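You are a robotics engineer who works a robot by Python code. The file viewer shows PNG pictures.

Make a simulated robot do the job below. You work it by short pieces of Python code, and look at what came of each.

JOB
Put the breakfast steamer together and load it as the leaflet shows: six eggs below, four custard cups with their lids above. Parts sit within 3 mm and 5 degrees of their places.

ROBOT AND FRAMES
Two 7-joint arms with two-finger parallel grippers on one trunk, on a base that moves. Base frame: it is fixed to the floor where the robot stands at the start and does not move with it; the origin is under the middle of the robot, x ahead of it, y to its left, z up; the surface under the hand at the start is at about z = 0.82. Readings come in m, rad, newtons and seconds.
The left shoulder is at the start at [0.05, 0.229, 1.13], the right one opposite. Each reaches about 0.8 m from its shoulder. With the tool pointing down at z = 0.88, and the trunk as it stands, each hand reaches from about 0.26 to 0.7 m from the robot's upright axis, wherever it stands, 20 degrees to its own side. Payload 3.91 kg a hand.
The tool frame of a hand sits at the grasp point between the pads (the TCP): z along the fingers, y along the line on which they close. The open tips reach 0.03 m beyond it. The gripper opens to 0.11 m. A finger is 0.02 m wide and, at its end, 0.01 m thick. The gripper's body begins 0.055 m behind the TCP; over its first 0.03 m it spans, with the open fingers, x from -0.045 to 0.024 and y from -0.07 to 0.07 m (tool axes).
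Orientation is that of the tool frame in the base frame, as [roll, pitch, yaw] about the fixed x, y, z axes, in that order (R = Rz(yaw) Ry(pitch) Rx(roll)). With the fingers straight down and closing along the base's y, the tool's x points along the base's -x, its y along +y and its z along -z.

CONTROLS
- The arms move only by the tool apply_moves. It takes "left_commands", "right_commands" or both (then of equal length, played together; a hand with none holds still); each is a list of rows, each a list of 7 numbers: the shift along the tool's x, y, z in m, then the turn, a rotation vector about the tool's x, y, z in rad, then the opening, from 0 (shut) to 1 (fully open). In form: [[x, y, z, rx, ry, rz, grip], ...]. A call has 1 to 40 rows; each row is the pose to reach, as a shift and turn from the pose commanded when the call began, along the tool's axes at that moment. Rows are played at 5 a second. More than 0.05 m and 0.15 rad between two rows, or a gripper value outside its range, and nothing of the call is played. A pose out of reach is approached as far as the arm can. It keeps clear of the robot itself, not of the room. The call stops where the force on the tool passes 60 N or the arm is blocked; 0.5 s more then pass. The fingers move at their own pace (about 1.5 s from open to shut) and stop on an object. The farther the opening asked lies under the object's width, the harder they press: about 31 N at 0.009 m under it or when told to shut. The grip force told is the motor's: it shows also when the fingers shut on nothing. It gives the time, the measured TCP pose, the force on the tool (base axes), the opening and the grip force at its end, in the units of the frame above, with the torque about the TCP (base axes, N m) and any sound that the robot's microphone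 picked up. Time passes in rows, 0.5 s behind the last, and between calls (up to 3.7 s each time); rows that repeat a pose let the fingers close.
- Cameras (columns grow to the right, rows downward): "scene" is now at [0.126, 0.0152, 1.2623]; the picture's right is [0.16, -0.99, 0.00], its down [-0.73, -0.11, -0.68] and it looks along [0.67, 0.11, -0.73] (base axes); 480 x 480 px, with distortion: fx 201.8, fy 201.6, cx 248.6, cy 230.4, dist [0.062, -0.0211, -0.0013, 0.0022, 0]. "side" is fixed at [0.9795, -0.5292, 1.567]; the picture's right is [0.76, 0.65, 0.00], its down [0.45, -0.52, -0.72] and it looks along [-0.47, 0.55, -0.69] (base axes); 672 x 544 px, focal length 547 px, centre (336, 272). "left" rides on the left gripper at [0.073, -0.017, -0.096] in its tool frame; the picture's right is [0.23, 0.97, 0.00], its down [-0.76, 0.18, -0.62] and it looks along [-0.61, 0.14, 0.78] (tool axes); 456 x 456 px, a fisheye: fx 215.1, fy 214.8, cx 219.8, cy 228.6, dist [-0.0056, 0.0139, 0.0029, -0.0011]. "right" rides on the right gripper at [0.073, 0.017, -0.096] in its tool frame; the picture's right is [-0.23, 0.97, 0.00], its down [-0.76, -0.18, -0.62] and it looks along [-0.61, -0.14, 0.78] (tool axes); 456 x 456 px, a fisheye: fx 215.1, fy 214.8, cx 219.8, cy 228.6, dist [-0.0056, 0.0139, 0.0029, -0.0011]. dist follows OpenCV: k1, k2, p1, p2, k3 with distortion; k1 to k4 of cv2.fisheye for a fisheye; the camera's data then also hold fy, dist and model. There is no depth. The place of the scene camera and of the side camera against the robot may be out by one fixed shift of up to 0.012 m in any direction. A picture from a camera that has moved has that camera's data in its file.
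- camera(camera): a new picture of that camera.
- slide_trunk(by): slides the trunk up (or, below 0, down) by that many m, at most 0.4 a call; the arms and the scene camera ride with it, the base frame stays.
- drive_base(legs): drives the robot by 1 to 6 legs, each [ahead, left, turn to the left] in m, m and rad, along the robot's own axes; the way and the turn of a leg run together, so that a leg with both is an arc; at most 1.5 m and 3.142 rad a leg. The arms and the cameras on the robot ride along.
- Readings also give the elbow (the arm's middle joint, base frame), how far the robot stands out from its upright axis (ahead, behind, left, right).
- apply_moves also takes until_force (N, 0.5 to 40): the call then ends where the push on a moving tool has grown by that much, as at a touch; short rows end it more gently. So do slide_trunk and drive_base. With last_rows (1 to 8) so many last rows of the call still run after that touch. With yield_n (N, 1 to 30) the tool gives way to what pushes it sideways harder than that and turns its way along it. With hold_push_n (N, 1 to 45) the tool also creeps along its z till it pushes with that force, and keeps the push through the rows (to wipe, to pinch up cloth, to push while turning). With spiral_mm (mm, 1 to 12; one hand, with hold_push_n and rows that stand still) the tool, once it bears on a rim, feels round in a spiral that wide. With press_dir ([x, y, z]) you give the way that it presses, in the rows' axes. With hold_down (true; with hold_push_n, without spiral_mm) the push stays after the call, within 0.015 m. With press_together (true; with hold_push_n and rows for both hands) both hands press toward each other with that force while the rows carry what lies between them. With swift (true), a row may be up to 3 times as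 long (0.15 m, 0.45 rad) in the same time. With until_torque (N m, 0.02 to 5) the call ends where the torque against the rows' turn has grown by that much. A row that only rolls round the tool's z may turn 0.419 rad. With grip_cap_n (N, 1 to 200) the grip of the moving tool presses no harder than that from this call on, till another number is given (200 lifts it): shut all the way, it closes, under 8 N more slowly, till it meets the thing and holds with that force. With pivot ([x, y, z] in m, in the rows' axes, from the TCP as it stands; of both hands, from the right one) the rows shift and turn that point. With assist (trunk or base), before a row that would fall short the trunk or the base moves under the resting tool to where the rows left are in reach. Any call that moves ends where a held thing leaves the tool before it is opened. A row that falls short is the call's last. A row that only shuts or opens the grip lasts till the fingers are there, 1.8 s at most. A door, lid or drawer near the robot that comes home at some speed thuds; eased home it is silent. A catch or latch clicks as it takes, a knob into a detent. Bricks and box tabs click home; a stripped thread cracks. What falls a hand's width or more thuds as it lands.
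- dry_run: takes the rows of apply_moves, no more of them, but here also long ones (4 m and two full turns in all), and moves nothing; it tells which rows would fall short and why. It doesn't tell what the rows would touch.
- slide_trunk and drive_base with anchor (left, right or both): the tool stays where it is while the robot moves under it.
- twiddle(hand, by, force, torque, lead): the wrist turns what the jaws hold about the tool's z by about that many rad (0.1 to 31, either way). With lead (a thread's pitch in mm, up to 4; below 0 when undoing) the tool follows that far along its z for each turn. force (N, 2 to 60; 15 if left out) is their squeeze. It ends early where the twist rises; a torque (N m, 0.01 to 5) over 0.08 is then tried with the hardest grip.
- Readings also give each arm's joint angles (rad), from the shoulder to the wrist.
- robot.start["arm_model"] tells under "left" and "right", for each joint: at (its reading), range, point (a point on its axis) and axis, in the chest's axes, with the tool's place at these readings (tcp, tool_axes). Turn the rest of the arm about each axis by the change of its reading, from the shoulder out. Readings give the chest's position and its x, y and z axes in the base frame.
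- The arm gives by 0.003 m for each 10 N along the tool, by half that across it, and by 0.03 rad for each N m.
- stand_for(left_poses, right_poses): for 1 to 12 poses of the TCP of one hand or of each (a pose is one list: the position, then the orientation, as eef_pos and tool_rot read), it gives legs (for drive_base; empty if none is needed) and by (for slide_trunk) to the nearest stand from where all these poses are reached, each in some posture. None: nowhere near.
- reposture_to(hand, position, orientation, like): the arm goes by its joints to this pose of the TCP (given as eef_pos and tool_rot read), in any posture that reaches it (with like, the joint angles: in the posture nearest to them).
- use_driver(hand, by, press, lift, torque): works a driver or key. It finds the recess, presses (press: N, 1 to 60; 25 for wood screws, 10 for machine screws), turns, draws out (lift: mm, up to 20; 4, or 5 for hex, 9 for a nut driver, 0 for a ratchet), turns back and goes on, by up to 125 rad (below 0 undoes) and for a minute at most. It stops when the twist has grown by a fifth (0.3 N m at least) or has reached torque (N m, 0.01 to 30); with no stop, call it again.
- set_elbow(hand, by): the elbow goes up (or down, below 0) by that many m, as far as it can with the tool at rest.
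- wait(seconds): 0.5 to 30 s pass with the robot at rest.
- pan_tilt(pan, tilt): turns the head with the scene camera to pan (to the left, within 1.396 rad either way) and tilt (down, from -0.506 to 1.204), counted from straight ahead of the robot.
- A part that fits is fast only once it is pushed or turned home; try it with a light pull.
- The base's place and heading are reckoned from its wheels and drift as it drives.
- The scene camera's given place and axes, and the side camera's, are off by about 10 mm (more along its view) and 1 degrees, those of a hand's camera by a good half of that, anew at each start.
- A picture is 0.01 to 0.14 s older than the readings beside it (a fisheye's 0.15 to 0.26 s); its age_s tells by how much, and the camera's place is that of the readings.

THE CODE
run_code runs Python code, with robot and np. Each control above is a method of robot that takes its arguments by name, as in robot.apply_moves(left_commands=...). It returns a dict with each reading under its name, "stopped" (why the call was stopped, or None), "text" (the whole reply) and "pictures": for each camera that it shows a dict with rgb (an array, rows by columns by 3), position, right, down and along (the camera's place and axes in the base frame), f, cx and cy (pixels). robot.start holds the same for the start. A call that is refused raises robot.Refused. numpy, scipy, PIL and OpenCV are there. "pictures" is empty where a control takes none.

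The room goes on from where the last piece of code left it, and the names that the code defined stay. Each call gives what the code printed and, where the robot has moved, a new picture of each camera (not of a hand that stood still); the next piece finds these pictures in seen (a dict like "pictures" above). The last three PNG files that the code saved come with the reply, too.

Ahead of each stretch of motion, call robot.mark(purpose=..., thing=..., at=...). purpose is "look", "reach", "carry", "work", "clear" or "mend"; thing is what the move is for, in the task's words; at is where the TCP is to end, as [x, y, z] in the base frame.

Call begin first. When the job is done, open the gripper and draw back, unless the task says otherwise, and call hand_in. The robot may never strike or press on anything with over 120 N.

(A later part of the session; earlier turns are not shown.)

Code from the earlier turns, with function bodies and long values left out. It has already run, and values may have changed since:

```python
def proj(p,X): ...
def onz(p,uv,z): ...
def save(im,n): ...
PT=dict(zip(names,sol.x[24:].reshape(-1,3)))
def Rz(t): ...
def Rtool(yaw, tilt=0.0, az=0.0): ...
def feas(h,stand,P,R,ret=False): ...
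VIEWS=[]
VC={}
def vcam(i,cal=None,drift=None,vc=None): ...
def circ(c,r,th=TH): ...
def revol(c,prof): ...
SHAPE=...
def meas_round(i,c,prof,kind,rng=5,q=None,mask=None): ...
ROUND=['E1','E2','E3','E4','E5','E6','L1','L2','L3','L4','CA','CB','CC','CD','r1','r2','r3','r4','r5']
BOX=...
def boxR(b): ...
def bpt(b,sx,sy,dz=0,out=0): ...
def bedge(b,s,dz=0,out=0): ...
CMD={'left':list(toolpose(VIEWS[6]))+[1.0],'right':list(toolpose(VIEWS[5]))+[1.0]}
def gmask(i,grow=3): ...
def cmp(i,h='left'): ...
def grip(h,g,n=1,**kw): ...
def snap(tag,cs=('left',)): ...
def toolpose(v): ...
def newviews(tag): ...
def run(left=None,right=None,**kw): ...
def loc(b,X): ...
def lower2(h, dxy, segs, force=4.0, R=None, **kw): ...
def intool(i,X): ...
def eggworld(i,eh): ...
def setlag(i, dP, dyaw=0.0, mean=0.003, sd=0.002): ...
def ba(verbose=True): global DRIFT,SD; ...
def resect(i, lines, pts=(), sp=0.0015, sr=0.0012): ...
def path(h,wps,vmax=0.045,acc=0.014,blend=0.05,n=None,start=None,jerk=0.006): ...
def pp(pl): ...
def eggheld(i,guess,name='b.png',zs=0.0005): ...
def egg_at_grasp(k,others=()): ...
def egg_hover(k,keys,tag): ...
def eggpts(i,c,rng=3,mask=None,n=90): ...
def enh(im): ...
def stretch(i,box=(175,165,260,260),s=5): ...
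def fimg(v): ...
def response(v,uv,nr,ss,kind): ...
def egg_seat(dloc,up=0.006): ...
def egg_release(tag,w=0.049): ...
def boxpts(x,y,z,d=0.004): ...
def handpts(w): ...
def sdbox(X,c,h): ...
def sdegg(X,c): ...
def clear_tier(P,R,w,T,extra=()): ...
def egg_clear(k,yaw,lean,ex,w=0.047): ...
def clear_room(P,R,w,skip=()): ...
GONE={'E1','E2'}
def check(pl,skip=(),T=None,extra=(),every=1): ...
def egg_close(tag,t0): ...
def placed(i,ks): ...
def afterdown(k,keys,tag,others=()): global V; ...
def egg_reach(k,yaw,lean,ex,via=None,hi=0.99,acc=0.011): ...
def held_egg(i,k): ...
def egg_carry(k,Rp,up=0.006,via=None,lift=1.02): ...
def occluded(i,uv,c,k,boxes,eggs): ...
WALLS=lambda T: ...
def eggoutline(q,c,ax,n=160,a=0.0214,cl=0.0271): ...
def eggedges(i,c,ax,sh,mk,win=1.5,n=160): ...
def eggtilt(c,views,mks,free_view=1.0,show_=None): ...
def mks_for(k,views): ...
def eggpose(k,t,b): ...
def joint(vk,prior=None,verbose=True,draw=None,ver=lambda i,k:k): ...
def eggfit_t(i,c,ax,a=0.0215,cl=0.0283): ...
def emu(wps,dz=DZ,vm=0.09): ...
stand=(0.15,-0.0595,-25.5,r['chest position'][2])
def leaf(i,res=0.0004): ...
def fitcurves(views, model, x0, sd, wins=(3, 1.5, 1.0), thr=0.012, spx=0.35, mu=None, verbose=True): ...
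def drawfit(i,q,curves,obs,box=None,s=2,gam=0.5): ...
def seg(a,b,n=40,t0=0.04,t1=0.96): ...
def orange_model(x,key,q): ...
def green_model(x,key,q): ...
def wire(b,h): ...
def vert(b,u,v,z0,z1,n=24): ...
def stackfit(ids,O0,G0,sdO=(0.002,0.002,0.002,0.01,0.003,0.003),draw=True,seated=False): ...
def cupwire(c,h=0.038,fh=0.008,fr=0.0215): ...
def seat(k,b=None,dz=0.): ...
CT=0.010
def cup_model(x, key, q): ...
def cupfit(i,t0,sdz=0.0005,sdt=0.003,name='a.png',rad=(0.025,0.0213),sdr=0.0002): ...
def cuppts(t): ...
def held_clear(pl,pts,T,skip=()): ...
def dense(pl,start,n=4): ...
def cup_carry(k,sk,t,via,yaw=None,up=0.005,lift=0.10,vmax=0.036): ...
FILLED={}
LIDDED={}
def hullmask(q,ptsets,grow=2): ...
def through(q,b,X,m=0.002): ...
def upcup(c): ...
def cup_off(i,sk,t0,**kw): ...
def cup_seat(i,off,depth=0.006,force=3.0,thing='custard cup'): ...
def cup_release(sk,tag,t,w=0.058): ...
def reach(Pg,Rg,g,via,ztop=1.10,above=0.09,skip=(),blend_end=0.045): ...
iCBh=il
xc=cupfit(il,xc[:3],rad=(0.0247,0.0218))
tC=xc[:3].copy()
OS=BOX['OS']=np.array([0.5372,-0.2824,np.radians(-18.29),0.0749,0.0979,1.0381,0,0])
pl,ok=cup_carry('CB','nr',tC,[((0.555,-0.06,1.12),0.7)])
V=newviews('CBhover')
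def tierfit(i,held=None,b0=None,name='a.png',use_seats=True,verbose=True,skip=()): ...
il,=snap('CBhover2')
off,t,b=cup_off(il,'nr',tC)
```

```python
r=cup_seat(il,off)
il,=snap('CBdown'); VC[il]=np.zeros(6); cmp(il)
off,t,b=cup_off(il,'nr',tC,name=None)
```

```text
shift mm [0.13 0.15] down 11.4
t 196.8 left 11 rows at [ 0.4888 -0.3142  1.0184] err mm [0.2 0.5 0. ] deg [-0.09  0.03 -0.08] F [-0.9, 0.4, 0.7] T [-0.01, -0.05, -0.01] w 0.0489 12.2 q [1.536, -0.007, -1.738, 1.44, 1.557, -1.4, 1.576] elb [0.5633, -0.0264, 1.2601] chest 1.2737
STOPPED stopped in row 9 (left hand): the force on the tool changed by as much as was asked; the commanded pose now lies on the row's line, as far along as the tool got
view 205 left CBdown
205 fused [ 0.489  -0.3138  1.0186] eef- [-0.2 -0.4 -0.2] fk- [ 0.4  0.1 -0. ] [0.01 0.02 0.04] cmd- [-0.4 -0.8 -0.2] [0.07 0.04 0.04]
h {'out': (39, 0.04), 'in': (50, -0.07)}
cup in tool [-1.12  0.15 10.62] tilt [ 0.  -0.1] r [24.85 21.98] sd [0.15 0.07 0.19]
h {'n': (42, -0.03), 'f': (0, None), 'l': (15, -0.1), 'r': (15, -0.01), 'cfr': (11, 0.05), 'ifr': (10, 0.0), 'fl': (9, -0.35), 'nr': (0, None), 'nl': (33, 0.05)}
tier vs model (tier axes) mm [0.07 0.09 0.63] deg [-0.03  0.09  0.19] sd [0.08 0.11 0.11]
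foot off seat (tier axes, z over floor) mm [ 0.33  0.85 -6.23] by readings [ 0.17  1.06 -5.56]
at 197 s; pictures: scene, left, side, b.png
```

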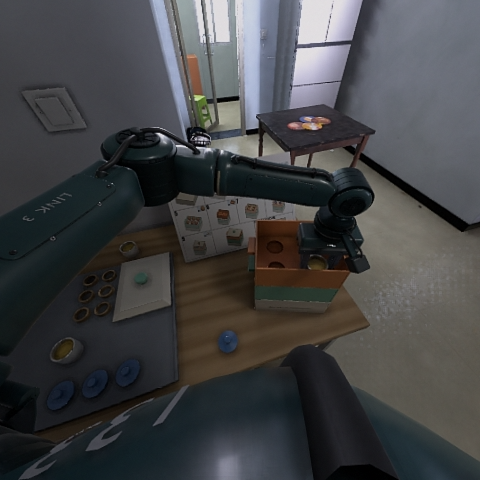

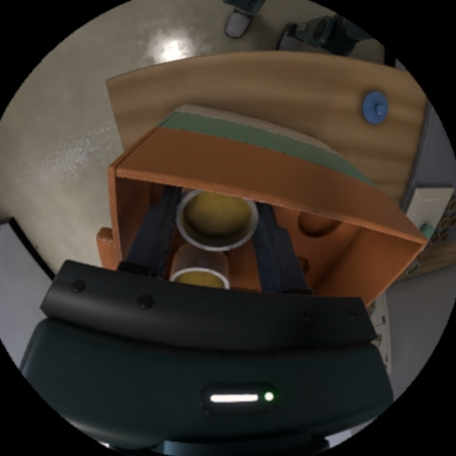

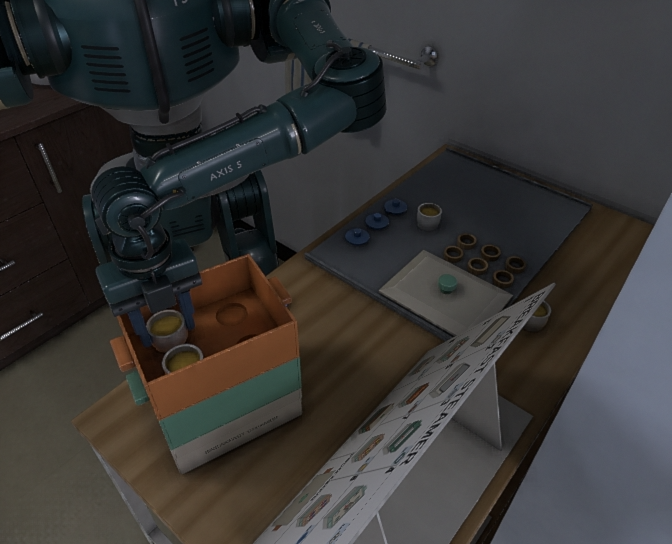

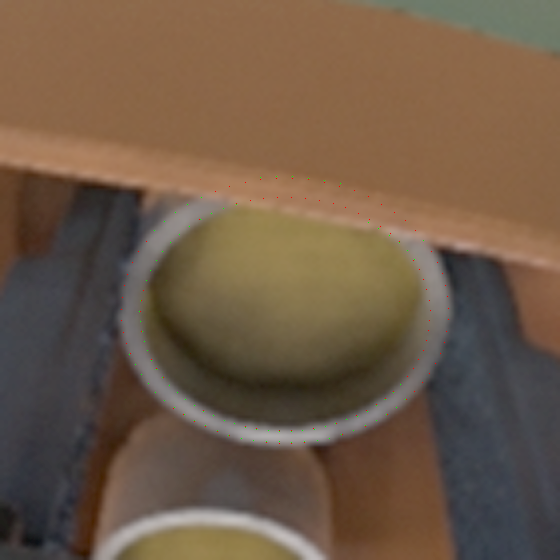

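```python
i=cup_release('nr','CBrel',t)
m=meas_round(iCBh,PT['CA'],*SHAPE['C'],rng=3); print('CA seen',onz(vcam(iCBh),m['uv'],PT['CA'][2])-PT['CA'])
pl,ok=reach(PT['CA']+[0,0,CT],Rtool(-40),0.6,[((0.56,-0.06,1.095),0.35)]); pp(pl[[0][0]:8]); assert ok
assert np.hypot(*(FILLED['nr']-seat('nr'))[:2])<0.002
robot.mark(purpose='reach',thing='custard cup',at=pl[-1][0].tolist())
r=run(left=pl)
il,=snap('CAgrasp'); VC[il]=np.zeros(6); cmp(il); print(intool(il,PT['CA'])*1e3); iCAg=il
xc=cupfit(il,intool(il,PT['CA']),rad=(0.0247,0.0218))
```

```text
t 197.3 left 1 rows at [ 0.4888 -0.3142  1.0184] err mm [0.2 0.5 0. ] deg [-0.09  0.03 -0.08] F [0.5, 0.0, 0.1] T [0.03, 0.02, 0.02] w 0.0584 0.0 q [1.536, -0.007, -1.738, 1.44, 1.557, -1.4, 1.576] elb [0.5633, -0.0264, 1.2601] chest 1.2737
['left_mean force: [0.24, 0.0, 0.0]']
view 206 left CBrel
206 fused [ 0.489  -0.3138  1.0186] eef- [-0.2 -0.4 -0.2] fk- [ 0.4  0.1 -0. ] [0.01 0.02 0.04] cmd- [-0.4 -0.8 -0.2] [0.07 0.04 0.04]
h {'out': (54, 0.03), 'in': (59, -0.05)}
cup in tool [-0.72  0.05 10.12] tilt [-0.  -0.3] r [24.72 21.86] sd [0.23 0.06 0.33]
tier vs model (tier axes) mm [0.06 0.12 0.7 ] deg [-0.03  0.08  0.22] sd [0.08 0.11 0.11]
rim centre off seat mm [-0.06  0.76 32.18]
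CA seen [0.0004 0.     0.    ]
clear mm {'tier_r': (6, 0), 'CA': (7, 58), 'tier_n': (25, 0), 'table': (28, 68), 'L1': (29, 63), 'tier_l': (31, 22), 'L2': (35, 61)}
dry {'left': 23} every row is in reach
[[  0.489  -0.315   1.026 -18.29    0.527]
 [  0.489  -0.315   1.047 -18.29    0.527]
 [  0.489  -0.314   1.081 -18.29    0.527]
 [  0.497  -0.286   1.108 -19.178   0.53 ]
 [  0.509  -0.244   1.107 -20.411   0.534]
 [  0.52   -0.201   1.104 -21.676   0.539]
 [  0.532  -0.159   1.102 -22.942   0.543]
 [  0.542  -0.116   1.097 -24.451   0.548]]
t 202.2 left 23 rows at [0.5208 0.297  0.8787] err mm [-0.2  0.4  0.5] deg [ 0.01  0.07 -0.2 ] F [1.1, 0.3, 0.5] T [-0.04, 0.01, -0.03] w 0.0658 0.1 q [1.351, 1.876, -2.192, 2.053, 1.171, -0.819, 0.058] elb [0.35, 0.4279, 1.2784] chest 1.274
view 207 left CAgrasp
207 fused [0.521  0.2972 0.8789] eef- [-0.2 -0.2 -0.2] fk- [-0.2  0.4 -0. ] [ 0.04 -0.03  0.03] cmd- [ 0.1 -0.6 -0.7] [-0.01 -0.04  0.18]
[-0.4403 -0.4285 10.6699]
h {'out': (70, 0.0), 'in': (71, 0.0)}
cup in tool [-0.82 -0.53 10.69] tilt [ 0. -0.] r [24.69 21.81] sd [0.29 0.07 0.39]
at 202 s; pictures: scene, left, side, b.png, a.png
```

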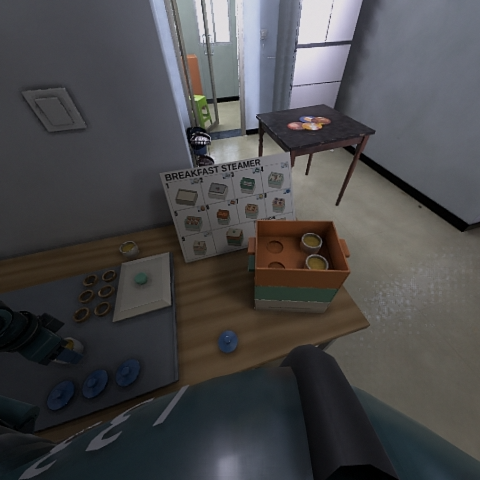

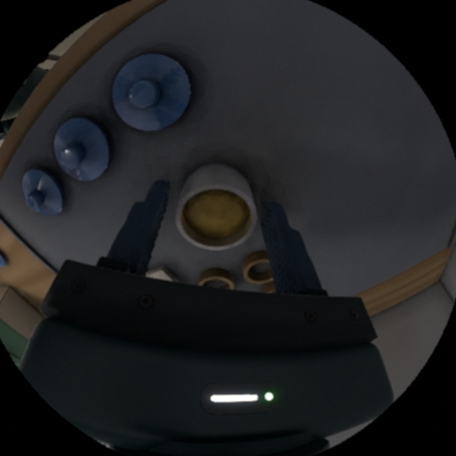

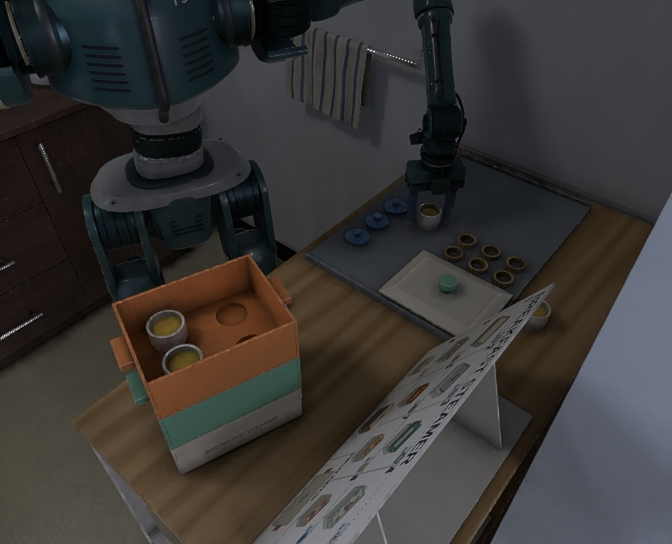

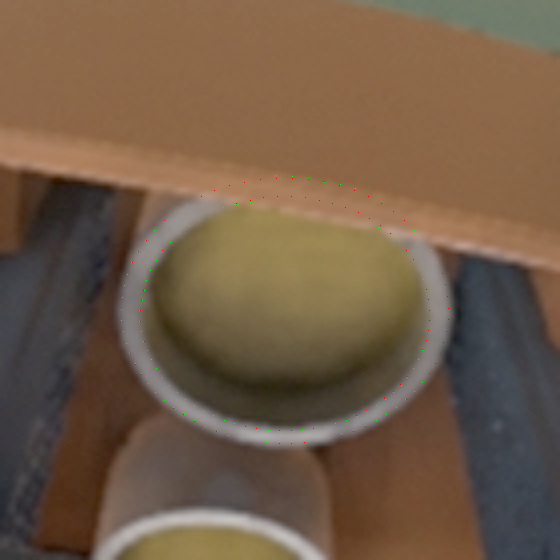

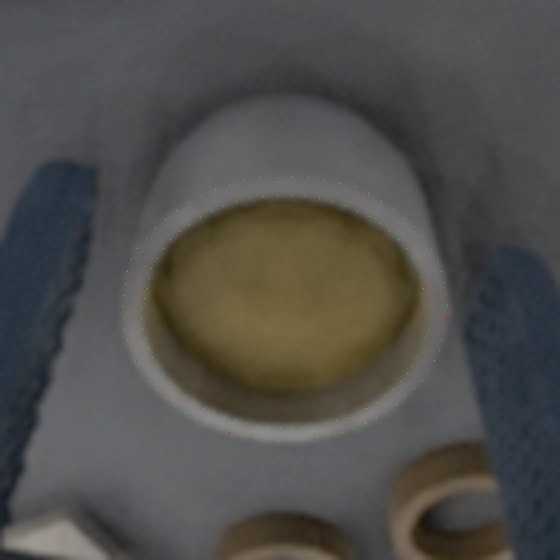

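```python
robot.mark(purpose='reach',thing='custard cup',at=CMD['left'][0].tolist())
r=grip('left',0.0,grip_cap_n=12)
il,=snap('CAheld'); VC[il]=np.zeros(6); cmp(il); iCAh=il
xc=cupfit(il,xc[:3],rad=(0.0247,0.0218),name=None); tC=xc[:3].copy()
assert 0.047<r['left_width']<0.051 and abs(tC[0])<0.003
for k,c in FILLED.items():
    PT['C'+k]=c.copy()
    if 'C'+k not in ROUND: ROUND.append('C'+k)
pl,ok=cup_carry('CA','nl',tC,[((0.56,-0.02,1.115),0.7)]); pp(pl[-12:]); assert ok
robot.mark(purpose='carry',thing='custard cup',at=pl[-1][0].tolist())
r=run(left=pl); GONE.add('CA')
il,=snap('CAhover'); VC[il]=np.zeros(6); cmp(il)
off,t,b=cup_off(il,'nl',tC)
```

```text
t 203.5 left 1 rows at [0.5196 0.2965 0.8787] err mm [-1.4 -0.1  0.5] deg [ 0.01  0.07 -0.2 ] F [0.1, -0.1, -1.4] T [0.03, -0.04, -0.01] w 0.0497 11.9 q [1.351, 1.874, -2.19, 2.053, 1.173, -0.82, 0.059] elb [0.3517, 0.4334, 1.2795] chest 1.2739
['left_mean force: [-0.04, -0.26, 0.03]']
view 208 left CAheld
208 fused [0.5206 0.2968 0.8788] eef- [-1.  -0.3 -0.1] fk- [ 0.8 -0.1  0.3] [-0.03  0.    0.04] cmd- [ 0.5 -0.2 -0.6] [-0.02 -0.    0.19]
h {'out': (46, -0.02), 'in': (59, -0.0)}
cup in tool [-0.69  0.07 10.42] tilt [ 0. -0.] r [24.78 21.93] sd [0.29 0.09 0.4 ]
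held clear mm {'n': (11, 62), 'l': (23, 62), 'hl': (26, 64), 'L1': (35, 0), 'Cnr': (41, 62), 'L2': (57, 9)}
clear mm {'tier_l': (10, 67), 'tier_n': (26, 67), 'Cnr': (26, 68), 'table': (30, 0), 'L1': (30, 0), 'L2': (43, 0), 'Cfr': (54, 63)}
dry {'left': 25} every row is in reach
[[  0.551  -0.032   1.11  -24.434   0.   ]
 [  0.548  -0.066   1.117 -23.328   0.   ]
 [  0.543  -0.101   1.122 -22.241   0.   ]
 [  0.536  -0.136   1.126 -21.165   0.   ]
 [  0.529  -0.171   1.129 -20.095   0.   ]
 [  0.522  -0.205   1.126 -18.939   0.   ]
 [  0.518  -0.227   1.101 -18.29    0.   ]
 [  0.518  -0.228   1.068 -18.29    0.   ]
 [  0.518  -0.228   1.047 -18.29    0.   ]
 [  0.518  -0.228   1.035 -18.29    0.   ]
 [  0.518  -0.228   1.03  -18.29    0.   ]
 [  0.518  -0.228   1.029 -18.29    0.   ]]
t 208.7 left 25 rows at [ 0.5182 -0.2275  1.0295] err mm [0.4 0.2 0.6] deg [-0.07 -0.1   0.09] F [0.1, -0.6, -0.2] T [-0.03, -0.01, 0.02] w 0.0497 11.3 q [1.525, 0.298, -1.681, 1.756, 1.504, -1.457, 1.588] elb [0.5987, 0.0618, 1.2578] chest 1.2705
view 209 left CAhover
209 fused [ 0.5183 -0.2271  1.029 ] eef- [-0.1 -0.4  0.5] fk- [-0.9  0.   0.2] [ 0.01  0.04 -0.09] cmd- [-0.5 -0.6 -0.1] [ 0.05  0.06 -0.03]
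h {'out': (47, -0.0), 'in': (59, -0.01)}
cup in tool [-0.7   0.11 10.39] tilt [ 0.1 -0. ] r [24.73 21.94] sd [0.14 0.06 0.19]
h {'n': (49, 0.0), 'f': (0, None), 'l': (13, -0.04), 'r': (8, 0.4), 'cfr': (18, 0.05), 'ifr': (19, -0.05), 'fl': (40, 0.18), 'cnr': (28, 0.1), 'inr': (28, -0.0), 'nl': (0, None)}
tier vs model (tier axes) mm [ 0.38 -0.   -1.46] deg [-0.1  -0.11  0.09] sd [0.05 0.09 0.08]
foot off seat (tier axes, z over floor) mm [0.01 0.79 6.64] by readings [0.38 0.73 5.15]
at 209 s; pictures: scene, left, side, b.png, a.png
```

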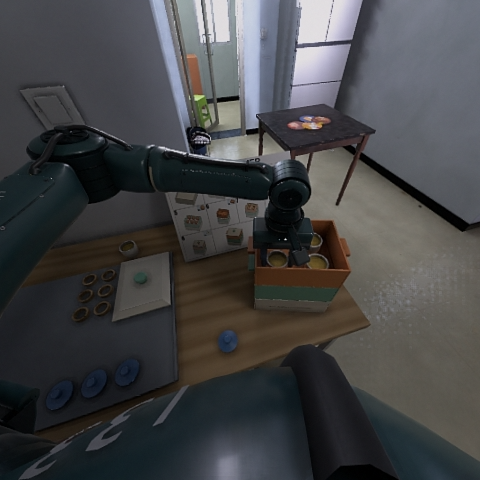

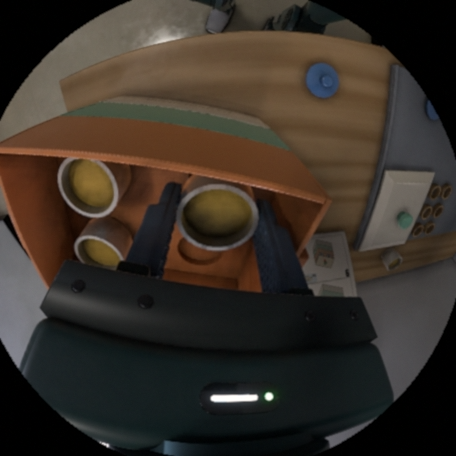

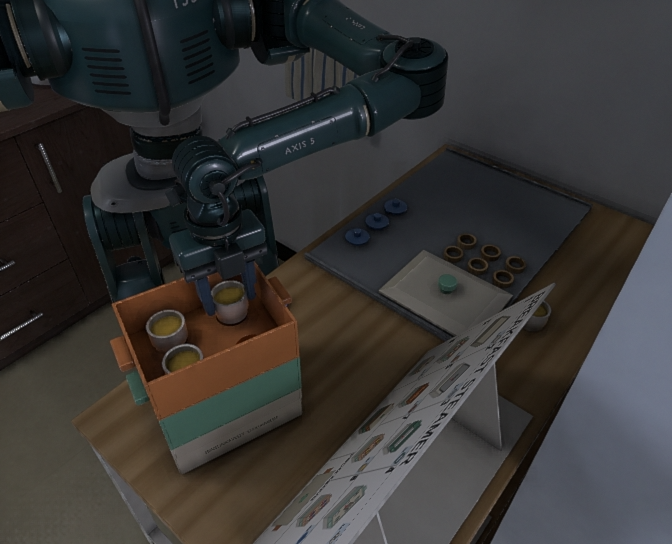

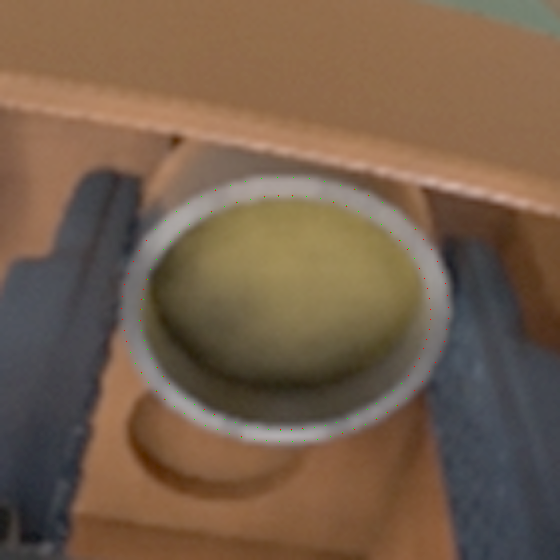

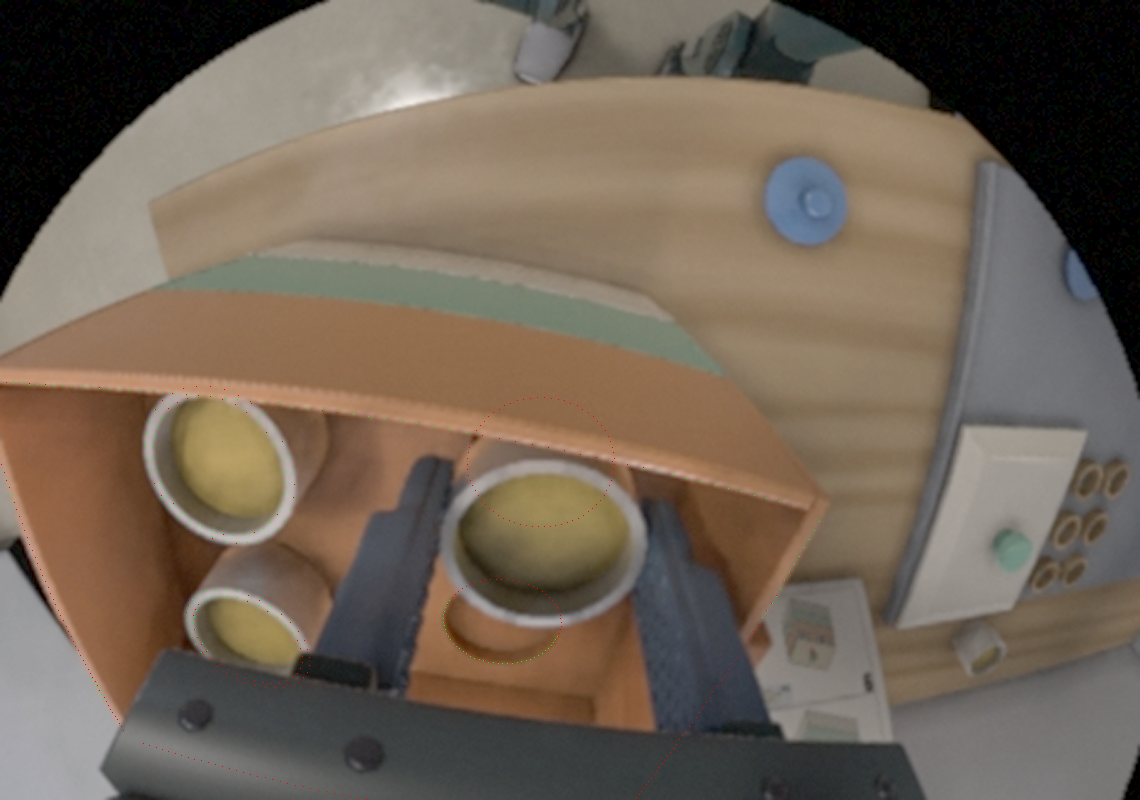

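```python
RELF=np.array([-0.0005,-0.0007])
def cup_seat(i,off,depth=0.006,force=3.0,thing='custard cup',step=0.0015):
    P,R=toolpose(VIEWS[i]); rel=CMD['left'][0]-P
    d=-(Rz(OS[2])@[off[0],off[1],0])[:2]+0.7*(RELF-rel[:2]); tot=off[2]+depth
    print('shift mm',(d*1e3).round(2),'down',round(tot*1e3,1))
    robot.mark(purpose='carry',thing=thing,at=(CMD['left'][0]+[d[0],d[1],-tot]).tolist())
    return lower2('left',d,[(max(off[2]-0.001,0.002),0.0015),(tot+0.005,step)],force=force)
r=cup_seat(il,off)
il,=snap('CAdown'); VC[il]=np.zeros(6); cmp(il)
off,t,b=cup_off(il,'nl',tC,name=None)
```

```text
shift mm [-0.25 -0.83] down 12.6
t 211.0 left 12 rows at [ 0.5176 -0.2286  1.0179] err mm [ 0.1 -0.1  0. ] deg [-0.07 -0.1   0.09] F [-0.1, -0.1, -0.4] T [0.0, 0.03, -0.02] w 0.0497 11.1 q [1.506, 0.291, -1.691, 1.745, 1.484, -1.443, 1.588] elb [0.5949, 0.0586, 1.2515] chest 1.2705
STOPPED stopped in row 9 (left hand): the force on the tool changed by as much as was asked; the commanded pose now lies on the row's line, as far along as the tool got
view 210 left CAdown
210 fused [ 0.5175 -0.2288  1.0186] eef- [ 0.1  0.2 -0.7] fk- [-0.6 -0.2  0.6] [-0.06  0.06 -0.01] cmd- [ 0.   0.3 -0.7] [0.08 0.08 0.  ]
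h {'out': (34, 0.02), 'in': (47, -0.02)}
cup in tool [-0.76  0.08 10.4 ] tilt [ 0. -0.] r [24.68 21.91] sd [0.16 0.07 0.19]
h {'n': (39, 0.0), 'f': (0, None), 'l': (14, -0.0), 'r': (5, 0.5), 'cfr': (14, 0.22), 'ifr': (15, -0.0), 'fl': (51, 0.2), 'cnr': (27, 0.15), 'inr': (27, -0.0), 'nl': (0, None)}
tier vs model (tier axes) mm [ 0.27 -0.53  0.23] deg [-0.13 -0.08  0.05] sd [0.05 0.09 0.07]
foot off seat (tier axes, z over floor) mm [-0.11 -0.64 -5.48] by readings [ 0.21 -1.18 -5.28]
at 211 s; pictures: scene, left, side, b.png
```

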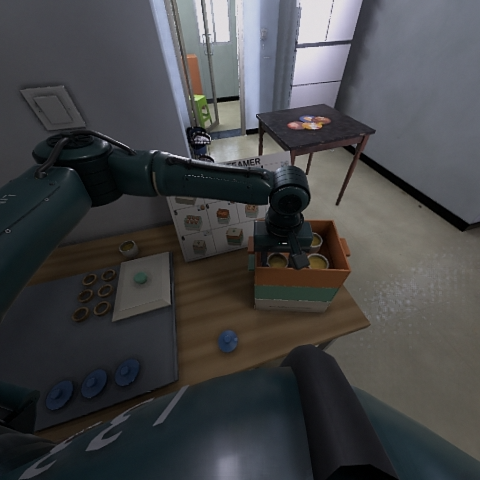

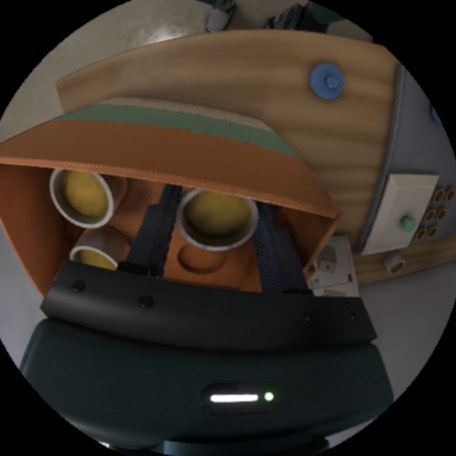

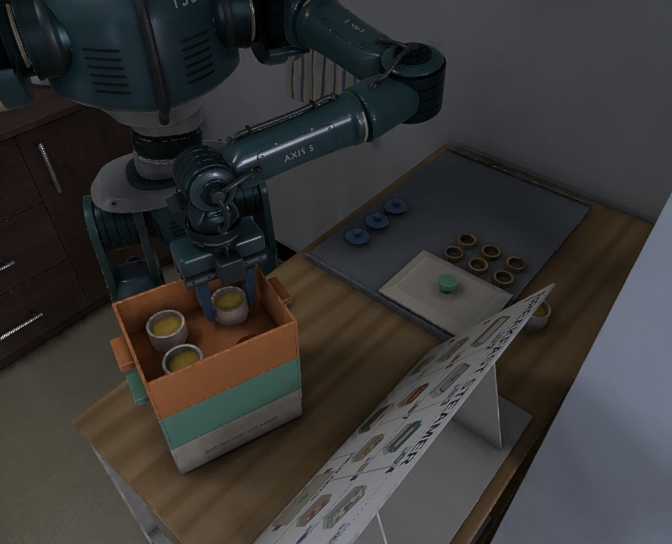

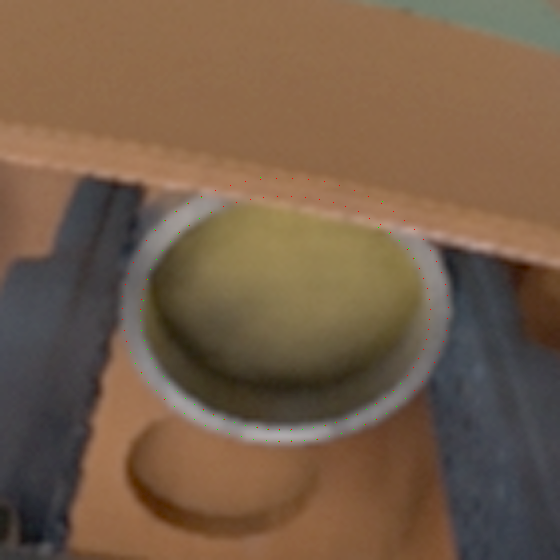

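```python
i=cup_release('nl','CArel',t)
PT['Cnl']=FILLED['nl'].copy(); ROUND.append('Cnl')
pl,ok=reach(PT['CD']+[0,-0.0003,CT],Rtool(-18.3),0.6,[((0.66,0.06,1.075),0.5)]); pp(pl)
print(feas('left',stand,PT['CD']+[0,0,CT],Rtool(-18.3),True))
```

```text
t 211.6 left 1 rows at [ 0.5177 -0.2285  1.0179] err mm [0.2 0.  0. ] deg [-0.07 -0.1   0.09] F [0.2, 0.8, 0.4] T [-0.01, -0.01, 0.02] w 0.0577 0.0 q [1.506, 0.291, -1.691, 1.745, 1.484, -1.443, 1.588] elb [0.5949, 0.0586, 1.2515] chest 1.2705
['left_mean force: [0.07, -0.03, 0.4]']
view 211 left CArel
211 fused [ 0.5176 -0.2287  1.0186] eef- [ 0.1  0.2 -0.7] fk- [-0.7 -0.1  0.6] [-0.06  0.07 -0.01] cmd- [-0.   0.2 -0.7] [ 0.08  0.08 -0.  ]
h {'out': (49, 0.05), 'in': (57, -0.02)}
cup in tool [-0.43 -0.08 10.  ] tilt [0.  0.2] r [24.7  21.86] sd [0.24 0.06 0.33]
tier vs model (tier axes) mm [ 0.27 -0.51  0.28] deg [-0.15 -0.12  0.05] sd [0.05 0.09 0.07]
rim centre off seat mm [-0.47 -0.67 32.9 ]
clear mm {'Cnl': (3, 0), 'tier_l': (6, 0), 'CD': (7, 52), 'table': (18, 62), 'Cnr': (21, 0), 'tier_n': (26, 0), 'Cfr': (51, 0)}
dry {'left': 21} every row is in reach
[[  0.518  -0.229   1.025 -18.29    0.527]
 [  0.518  -0.229   1.046 -18.29    0.527]
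 [  0.518  -0.228   1.081 -18.29    0.527]
 [  0.531  -0.201   1.107 -18.291   0.531]
 [  0.551  -0.161   1.103 -18.291   0.536]
 [  0.57   -0.121   1.098 -18.292   0.541]
 [  0.59   -0.082   1.093 -18.293   0.546]
 [  0.61   -0.042   1.088 -18.293   0.551]
 [  0.63   -0.003   1.082 -18.294   0.556]
 [  0.653   0.033   1.072 -18.295   0.561]
 [  0.679   0.067   1.057 -18.296   0.568]
 [  0.706   0.097   1.04  -18.296   0.575]
 [  0.735   0.124   1.019 -18.297   0.581]
 [  0.764   0.15    0.998 -18.298   0.588]
 [  0.792   0.174   0.973 -18.299   0.594]
 [  0.813   0.192   0.939 -18.3     0.6  ]
 [  0.817   0.195   0.907 -18.3     0.6  ]
 [  0.817   0.195   0.886 -18.3     0.6  ]
 [  0.817   0.195   0.874 -18.3     0.6  ]
 [  0.817   0.195   0.869 -18.3     0.6  ]
 [  0.817   0.195   0.868 -18.3     0.6  ]]
(np.float64(0.8366951170421772), array([ 1.0601,  0.9563, -1.4515,  0.8716,  1.5409, -1.1534,  0.0293]), array([0.5524, 0.2703, 1.1803]))
at 212 s; pictures: scene, left, side, b.png
```

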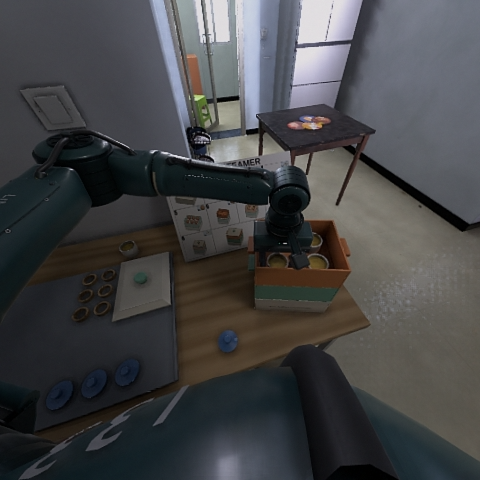

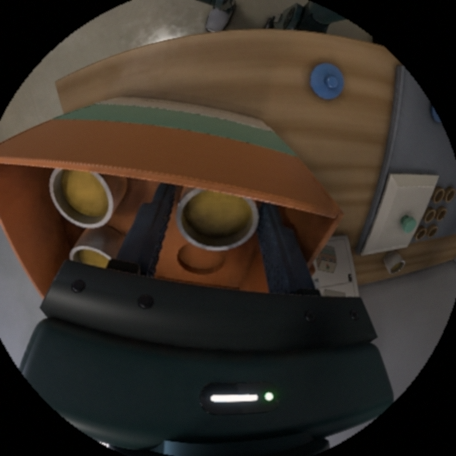

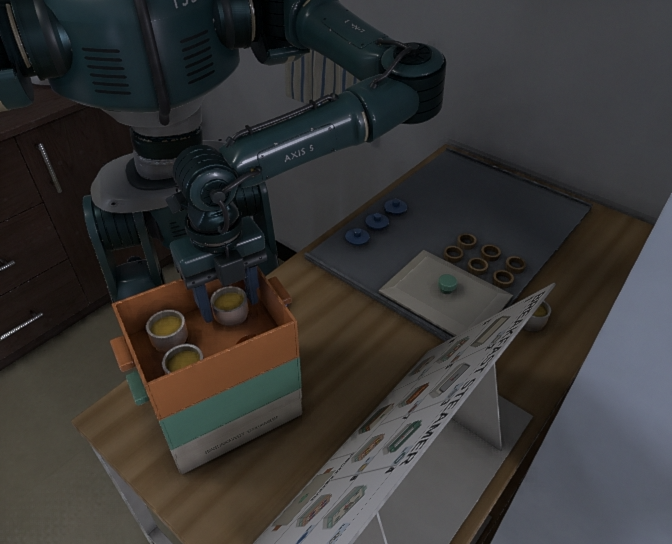

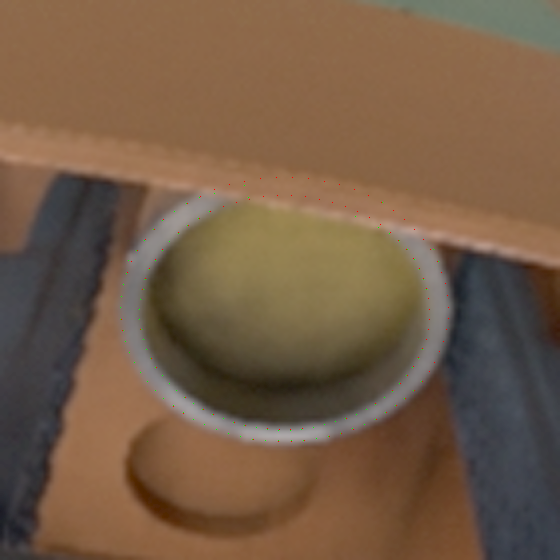

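```python
assert ok
robot.mark(purpose='reach',thing='custard cup',at=pl[-1][0].tolist())
r=run(left=pl)
il,=snap('CDgrasp'); VC[il]=np.zeros(6); cmp(il); print(intool(il,PT['CD'])*1e3); iCDg=il
xc=cupfit(il,intool(il,PT['CD']),rad=(0.0247,0.0218))
```

```text
t 216.1 left 21 rows at [0.8175 0.1969 0.8682] err mm [0.7 1.8 0.1] deg [ 0.09 -0.21  0.05] F [0.2, -0.8, 0.7] T [0.0, 0.04, 0.01] w 0.0664 0.0 q [1.178, 0.965, -1.681, 0.887, 1.674, -1.091, 0.033] elb [0.5593, 0.27, 1.1921] chest 1.2702
view 212 left CDgrasp
212 fused [0.817  0.1961 0.8679] eef- [0.5 0.8 0.3] fk- [-0.1 -0.7  0.6] [-0.05  0.   -0.02] cmd- [-0.2 -1.   0.2] [-0.06  0.19  0.06]
[ 0.0414 -0.7496  9.763 ]
h {'out': (68, 0.05), 'in': (72, -0.0)}
cup in tool [ 2.17 -1.11  9.45] tilt [0.1 0. ] r [24.84 21.89] sd [0.28 0.07 0.39]
at 216 s; pictures: scene, left, side, a.png
```

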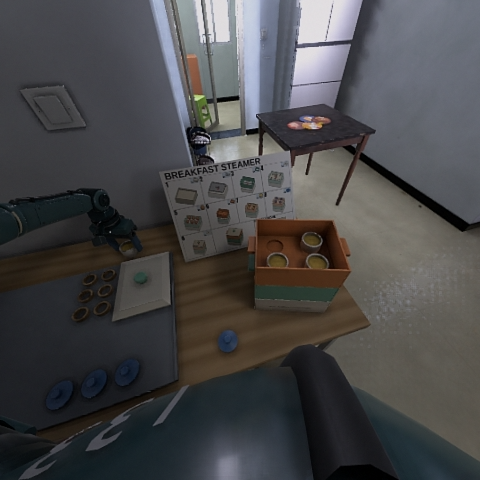

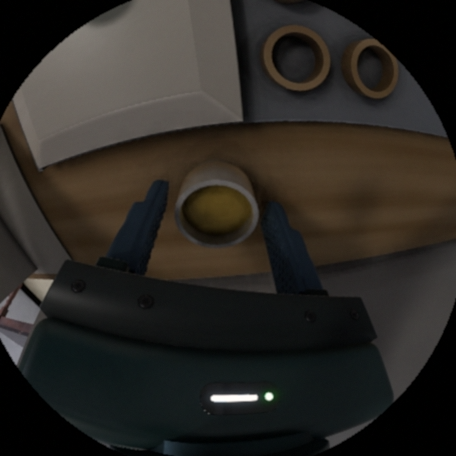

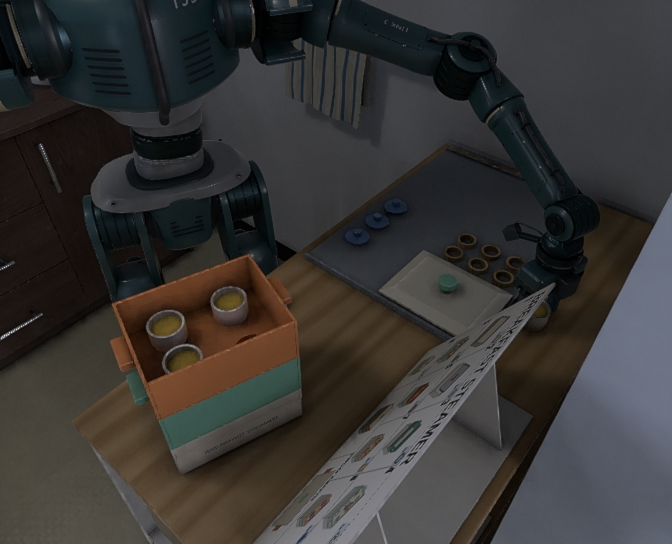

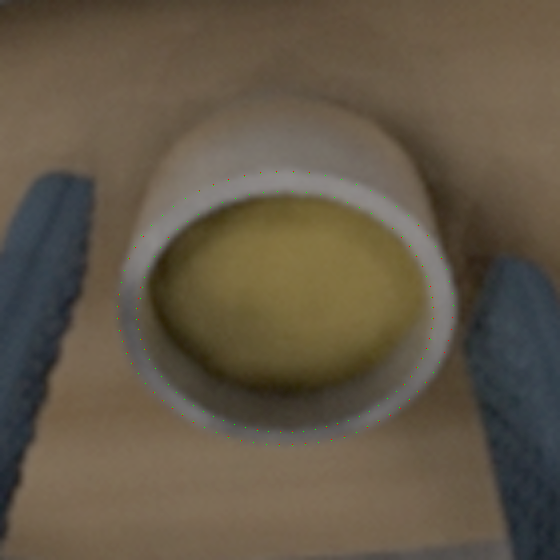

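```python
robot.mark(purpose='reach',thing='custard cup',at=CMD['left'][0].tolist())
r=grip('left',0.0,grip_cap_n=12)
il,=snap('CDheld'); VC[il]=np.zeros(6); cmp(il); iCDh=il
xc=cupfit(il,xc[:3],rad=(0.0247,0.0218),name=None); tC=xc[:3].copy()
assert 0.047<r['left_width']<0.051 and abs(tC[0])<0.004
pl,ok=cup_carry('CD','fl',tC,[((0.665,0.03,1.11),0.7)]); pp(pl); assert ok
print('leaflet',min(clear_room(P,R,0.05)[0]['leaflet'] for P,R,g in pl))
assert min(clear_room(P,R,0.05)[0]['leaflet'] for P,R,g in pl)>0.04
robot.mark(purpose='carry',thing='custard cup',at=pl[-1][0].tolist())
r=run(left=pl); GONE.add('CD')
il,=snap('CDhover'); VC[il]=np.zeros(6); cmp(il)
off,t,b=cup_off(il,'fl',tC)
```

```text
t 217.9 left 1 rows at [0.8175 0.1967 0.8681] err mm [ 0.7  1.6 -0. ] deg [ 0.09 -0.21  0.05] F [-0.3, -0.2, 0.4] T [-0.01, -0.03, 0.03] w 0.0494 11.6 q [1.178, 0.965, -1.681, 0.887, 1.674, -1.091, 0.033] elb [0.5593, 0.27, 1.1921] chest 1.2702
['left_mean force: [-0.07, 0.08, 0.11]']
view 213 left CDheld
213 fused [0.817  0.1959 0.8678] eef- [0.5 0.8 0.3] fk- [-0.1 -0.6  0.7] [-0.04  0.01 -0.02] cmd- [-0.2 -0.8  0.3] [-0.05  0.2   0.06]
h {'out': (45, -0.0), 'in': (56, 0.01)}
cup in tool [1.71 0.13 9.  ] tilt [ 0.1 -0. ] r [24.87 21.96] sd [0.28 0.09 0.39]
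held clear mm {'f': (11, 62), 'Cnl': (20, 63), 'l': (23, 62), 'biglid': (25, 0), 'hl': (26, 63), 'Cfr': (41, 62)}
clear mm {'tier_l': (10, 67), 'table': (20, 0), 'tier_f': (25, 67), 'Cfr': (27, 68), 'Cnl': (41, 65), 'backwall': (54, 0), 'Cnr': (55, 63)}
dry {'left': 25} every row is in reach
[[  0.817   0.195   0.874 -18.3     0.   ]
 [  0.817   0.195   0.891 -18.3     0.   ]
 [  0.817   0.195   0.918 -18.3     0.   ]
 [  0.811   0.189   0.952 -18.3     0.   ]
 [  0.797   0.174   0.981 -18.299   0.   ]
 [  0.779   0.154   1.003 -18.298   0.   ]
 [  0.758   0.132   1.023 -18.297   0.   ]
 [  0.738   0.11    1.042 -18.296   0.   ]
 [  0.718   0.087   1.061 -18.295   0.   ]
 [  0.699   0.062   1.077 -18.294   0.   ]
 [  0.682   0.034   1.091 -18.293   0.   ]
 [  0.666   0.004   1.102 -18.293   0.   ]
 [  0.653  -0.028   1.11  -18.292   0.   ]
 [  0.641  -0.061   1.116 -18.292   0.   ]
 [  0.63   -0.094   1.121 -18.292   0.   ]
 [  0.621  -0.128   1.124 -18.291   0.   ]
 [  0.611  -0.163   1.127 -18.291   0.   ]
 [  0.601  -0.197   1.13  -18.291   0.   ]
 [  0.592  -0.23    1.126 -18.29    0.   ]
 [  0.586  -0.25    1.099 -18.29    0.   ]
 [  0.586  -0.25    1.066 -18.29    0.   ]
 [  0.586  -0.25    1.045 -18.29    0.   ]
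 [  0.586  -0.25    1.033 -18.29    0.   ]
 [  0.586  -0.25    1.029 -18.29    0.   ]
 [  0.586  -0.25    1.028 -18.29    0.   ]]
leaflet 0.09280394300419864
t 223.2 left 25 rows at [ 0.5859 -0.2499  1.0288] err mm [-0.4  0.5  1.3] deg [ 0.09 -0.21  0.04] F [0.5, -0.2, -2.5] T [-0.02, 0.01, -0.05] w 0.0494 11.3 q [1.51, 0.257, -1.658, 1.475, 1.518, -1.463, 1.349] elb [0.5919, 0.0488, 1.2525] chest 1.2715
view 214 left CDhover
214 fused [ 0.586 -0.25   1.028] eef- [-0.1  0.1  0.8] fk- [-0.9 -0.2 -0. ] [-0.1  -0.01  0.02] cmd- [ 0.3 -0.4 -0.5] [-0.07  0.2  -0.01]
h {'out': (46, 0.01), 'in': (57, -0.01)}
cup in tool [1.78 0.15 8.96] tilt [0.  0.1] r [24.76 21.93] sd [0.14 0.06 0.19]
h {'n': (4, -0.34), 'f': (12, 0.22), 'l': (15, 0.07), 'r': (15, 0.2), 'cfr': (36, 0.15), 'ifr': (36, -0.04), 'fl': (14, 0.22), 'cnr': (26, 0.11), 'inr': (28, -0.05), 'cnl': (36, 0.17), 'inl': (36, -0.08)}
tier vs model (tier axes) mm [-0.3   0.51 -1.07] deg [-0.06 -0.12  0.16] sd [0.05 0.05 0.05]
foot off seat (tier axes, z over floor) mm [0.07 0.1  6.77] by readings [-0.36  0.45  5.51]
at 223 s; pictures: scene, left, side, b.png, a.png
```

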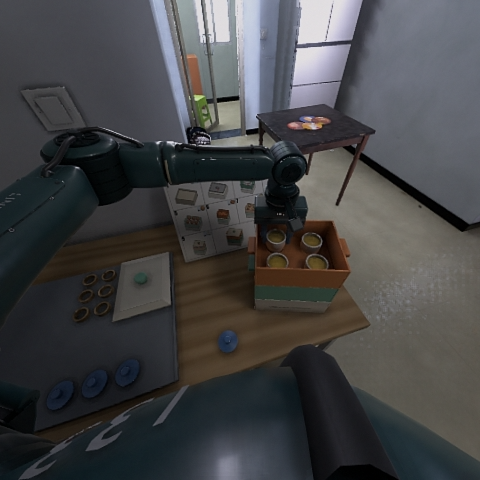

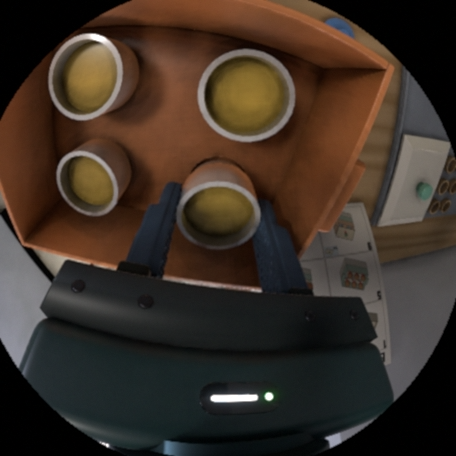

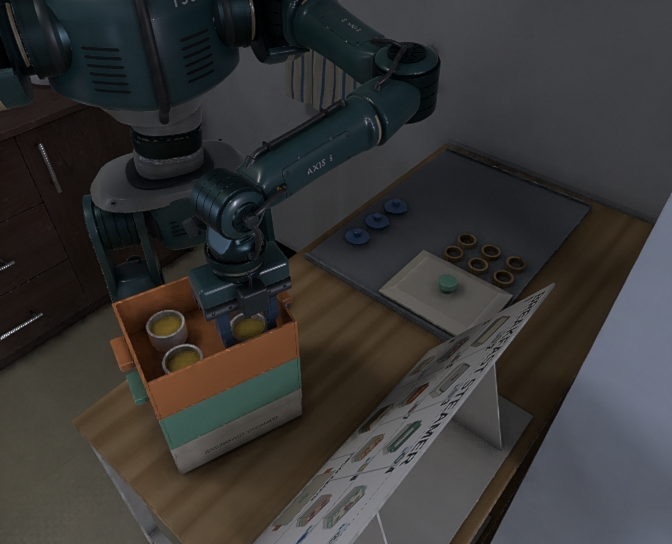

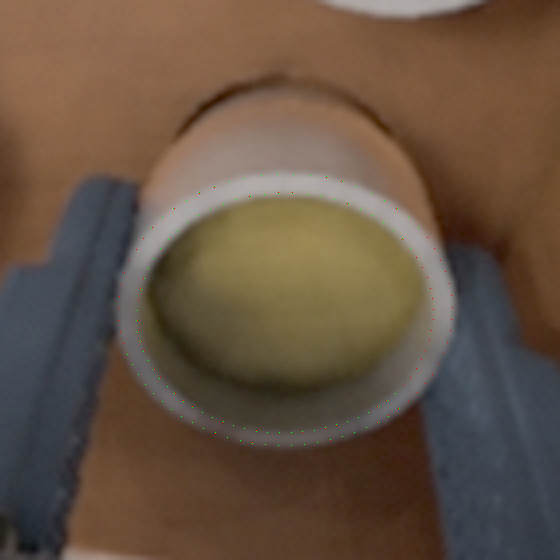

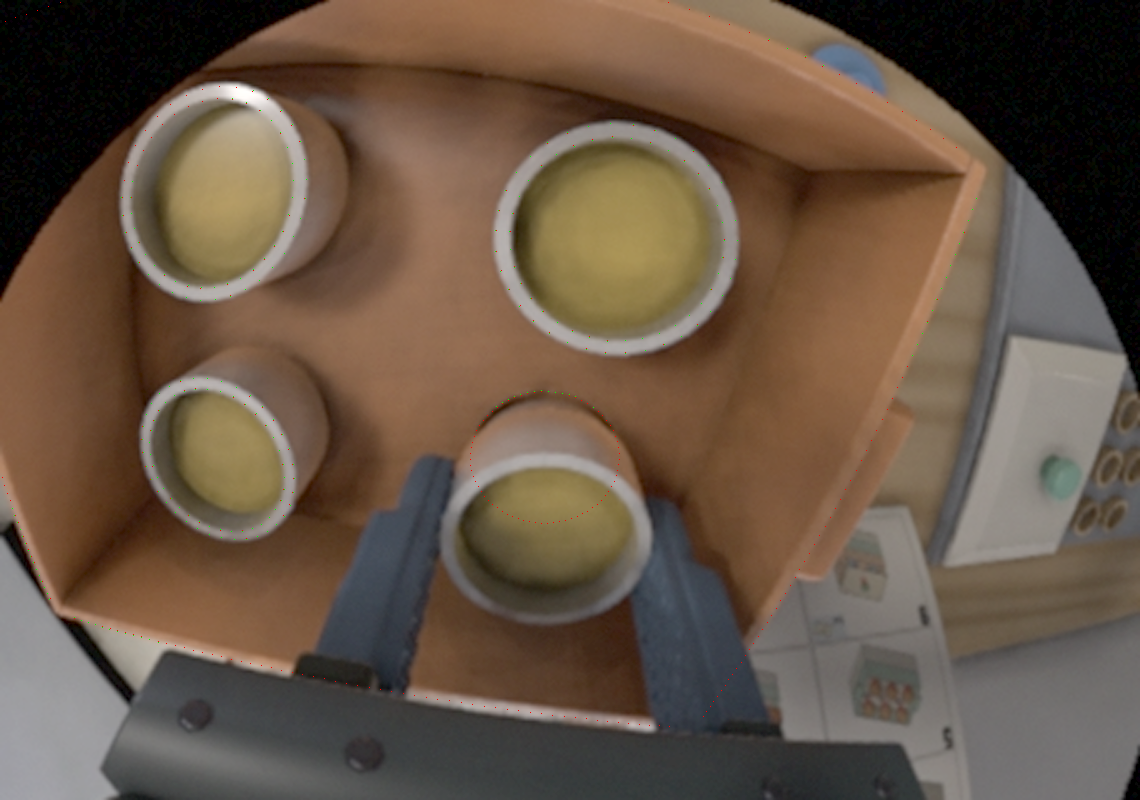

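```python
RELF=np.array([0.0001,-0.0002])
r=cup_seat(il,off)
il,=snap('CDdown'); VC[il]=np.zeros(6); cmp(il)
off,t,b=cup_off(il,'fl',tC,name=None)
```

```text
shift mm [-0.24  0.09] down 12.8
t 225.8 left 12 rows at [ 0.5871 -0.2511  1.0166] err mm [ 1.  -0.8  0. ] deg [ 0.09 -0.21  0.04] F [-0.8, 0.6, -0.9] T [0.01, -0.05, 0.01] w 0.0494 11.7 q [1.51, 0.253, -1.688, 1.468, 1.52, -1.433, 1.347] elb [0.5942, 0.0476, 1.2492] chest 1.2698
STOPPED stopped in row 10 (left hand): the force on the tool changed by as much as was asked; the commanded pose now lies on the row's line, as far along as the tool got
view 215 left CDdown
215 fused [ 0.5867 -0.2508  1.0167] eef- [ 0.4 -0.3 -0.1] fk- [-0.3 -0.3  0.2] [-0.04 -0.04 -0.01] cmd- [-0.6  0.5 -0.1] [0.   0.26 0.  ]
h {'out': (46, -0.0), 'in': (57, -0.05)}
cup in tool [1.77 0.16 8.96] tilt [0. 0.] r [24.78 21.94] sd [0.14 0.06 0.19]
h {'n': (0, None), 'f': (10, 0.33), 'l': (13, -0.0), 'r': (6, 0.6), 'cfr': (36, 0.1), 'ifr': (36, -0.07), 'fl': (0, None), 'cnr': (23, 0.05), 'inr': (24, -0.13), 'cnl': (36, 0.15), 'inl': (36, -0.15)}
tier vs model (tier axes) mm [ 1.26 -0.29 -0.07] deg [-0.09 -0.09  0.09] sd [0.05 0.05 0.05]
foot off seat (tier axes, z over floor) mm [-0.61  0.29 -5.55] by readings [ 0.63 -0.15 -5.75]
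at 226 s; pictures: scene, left, side, b.png
```

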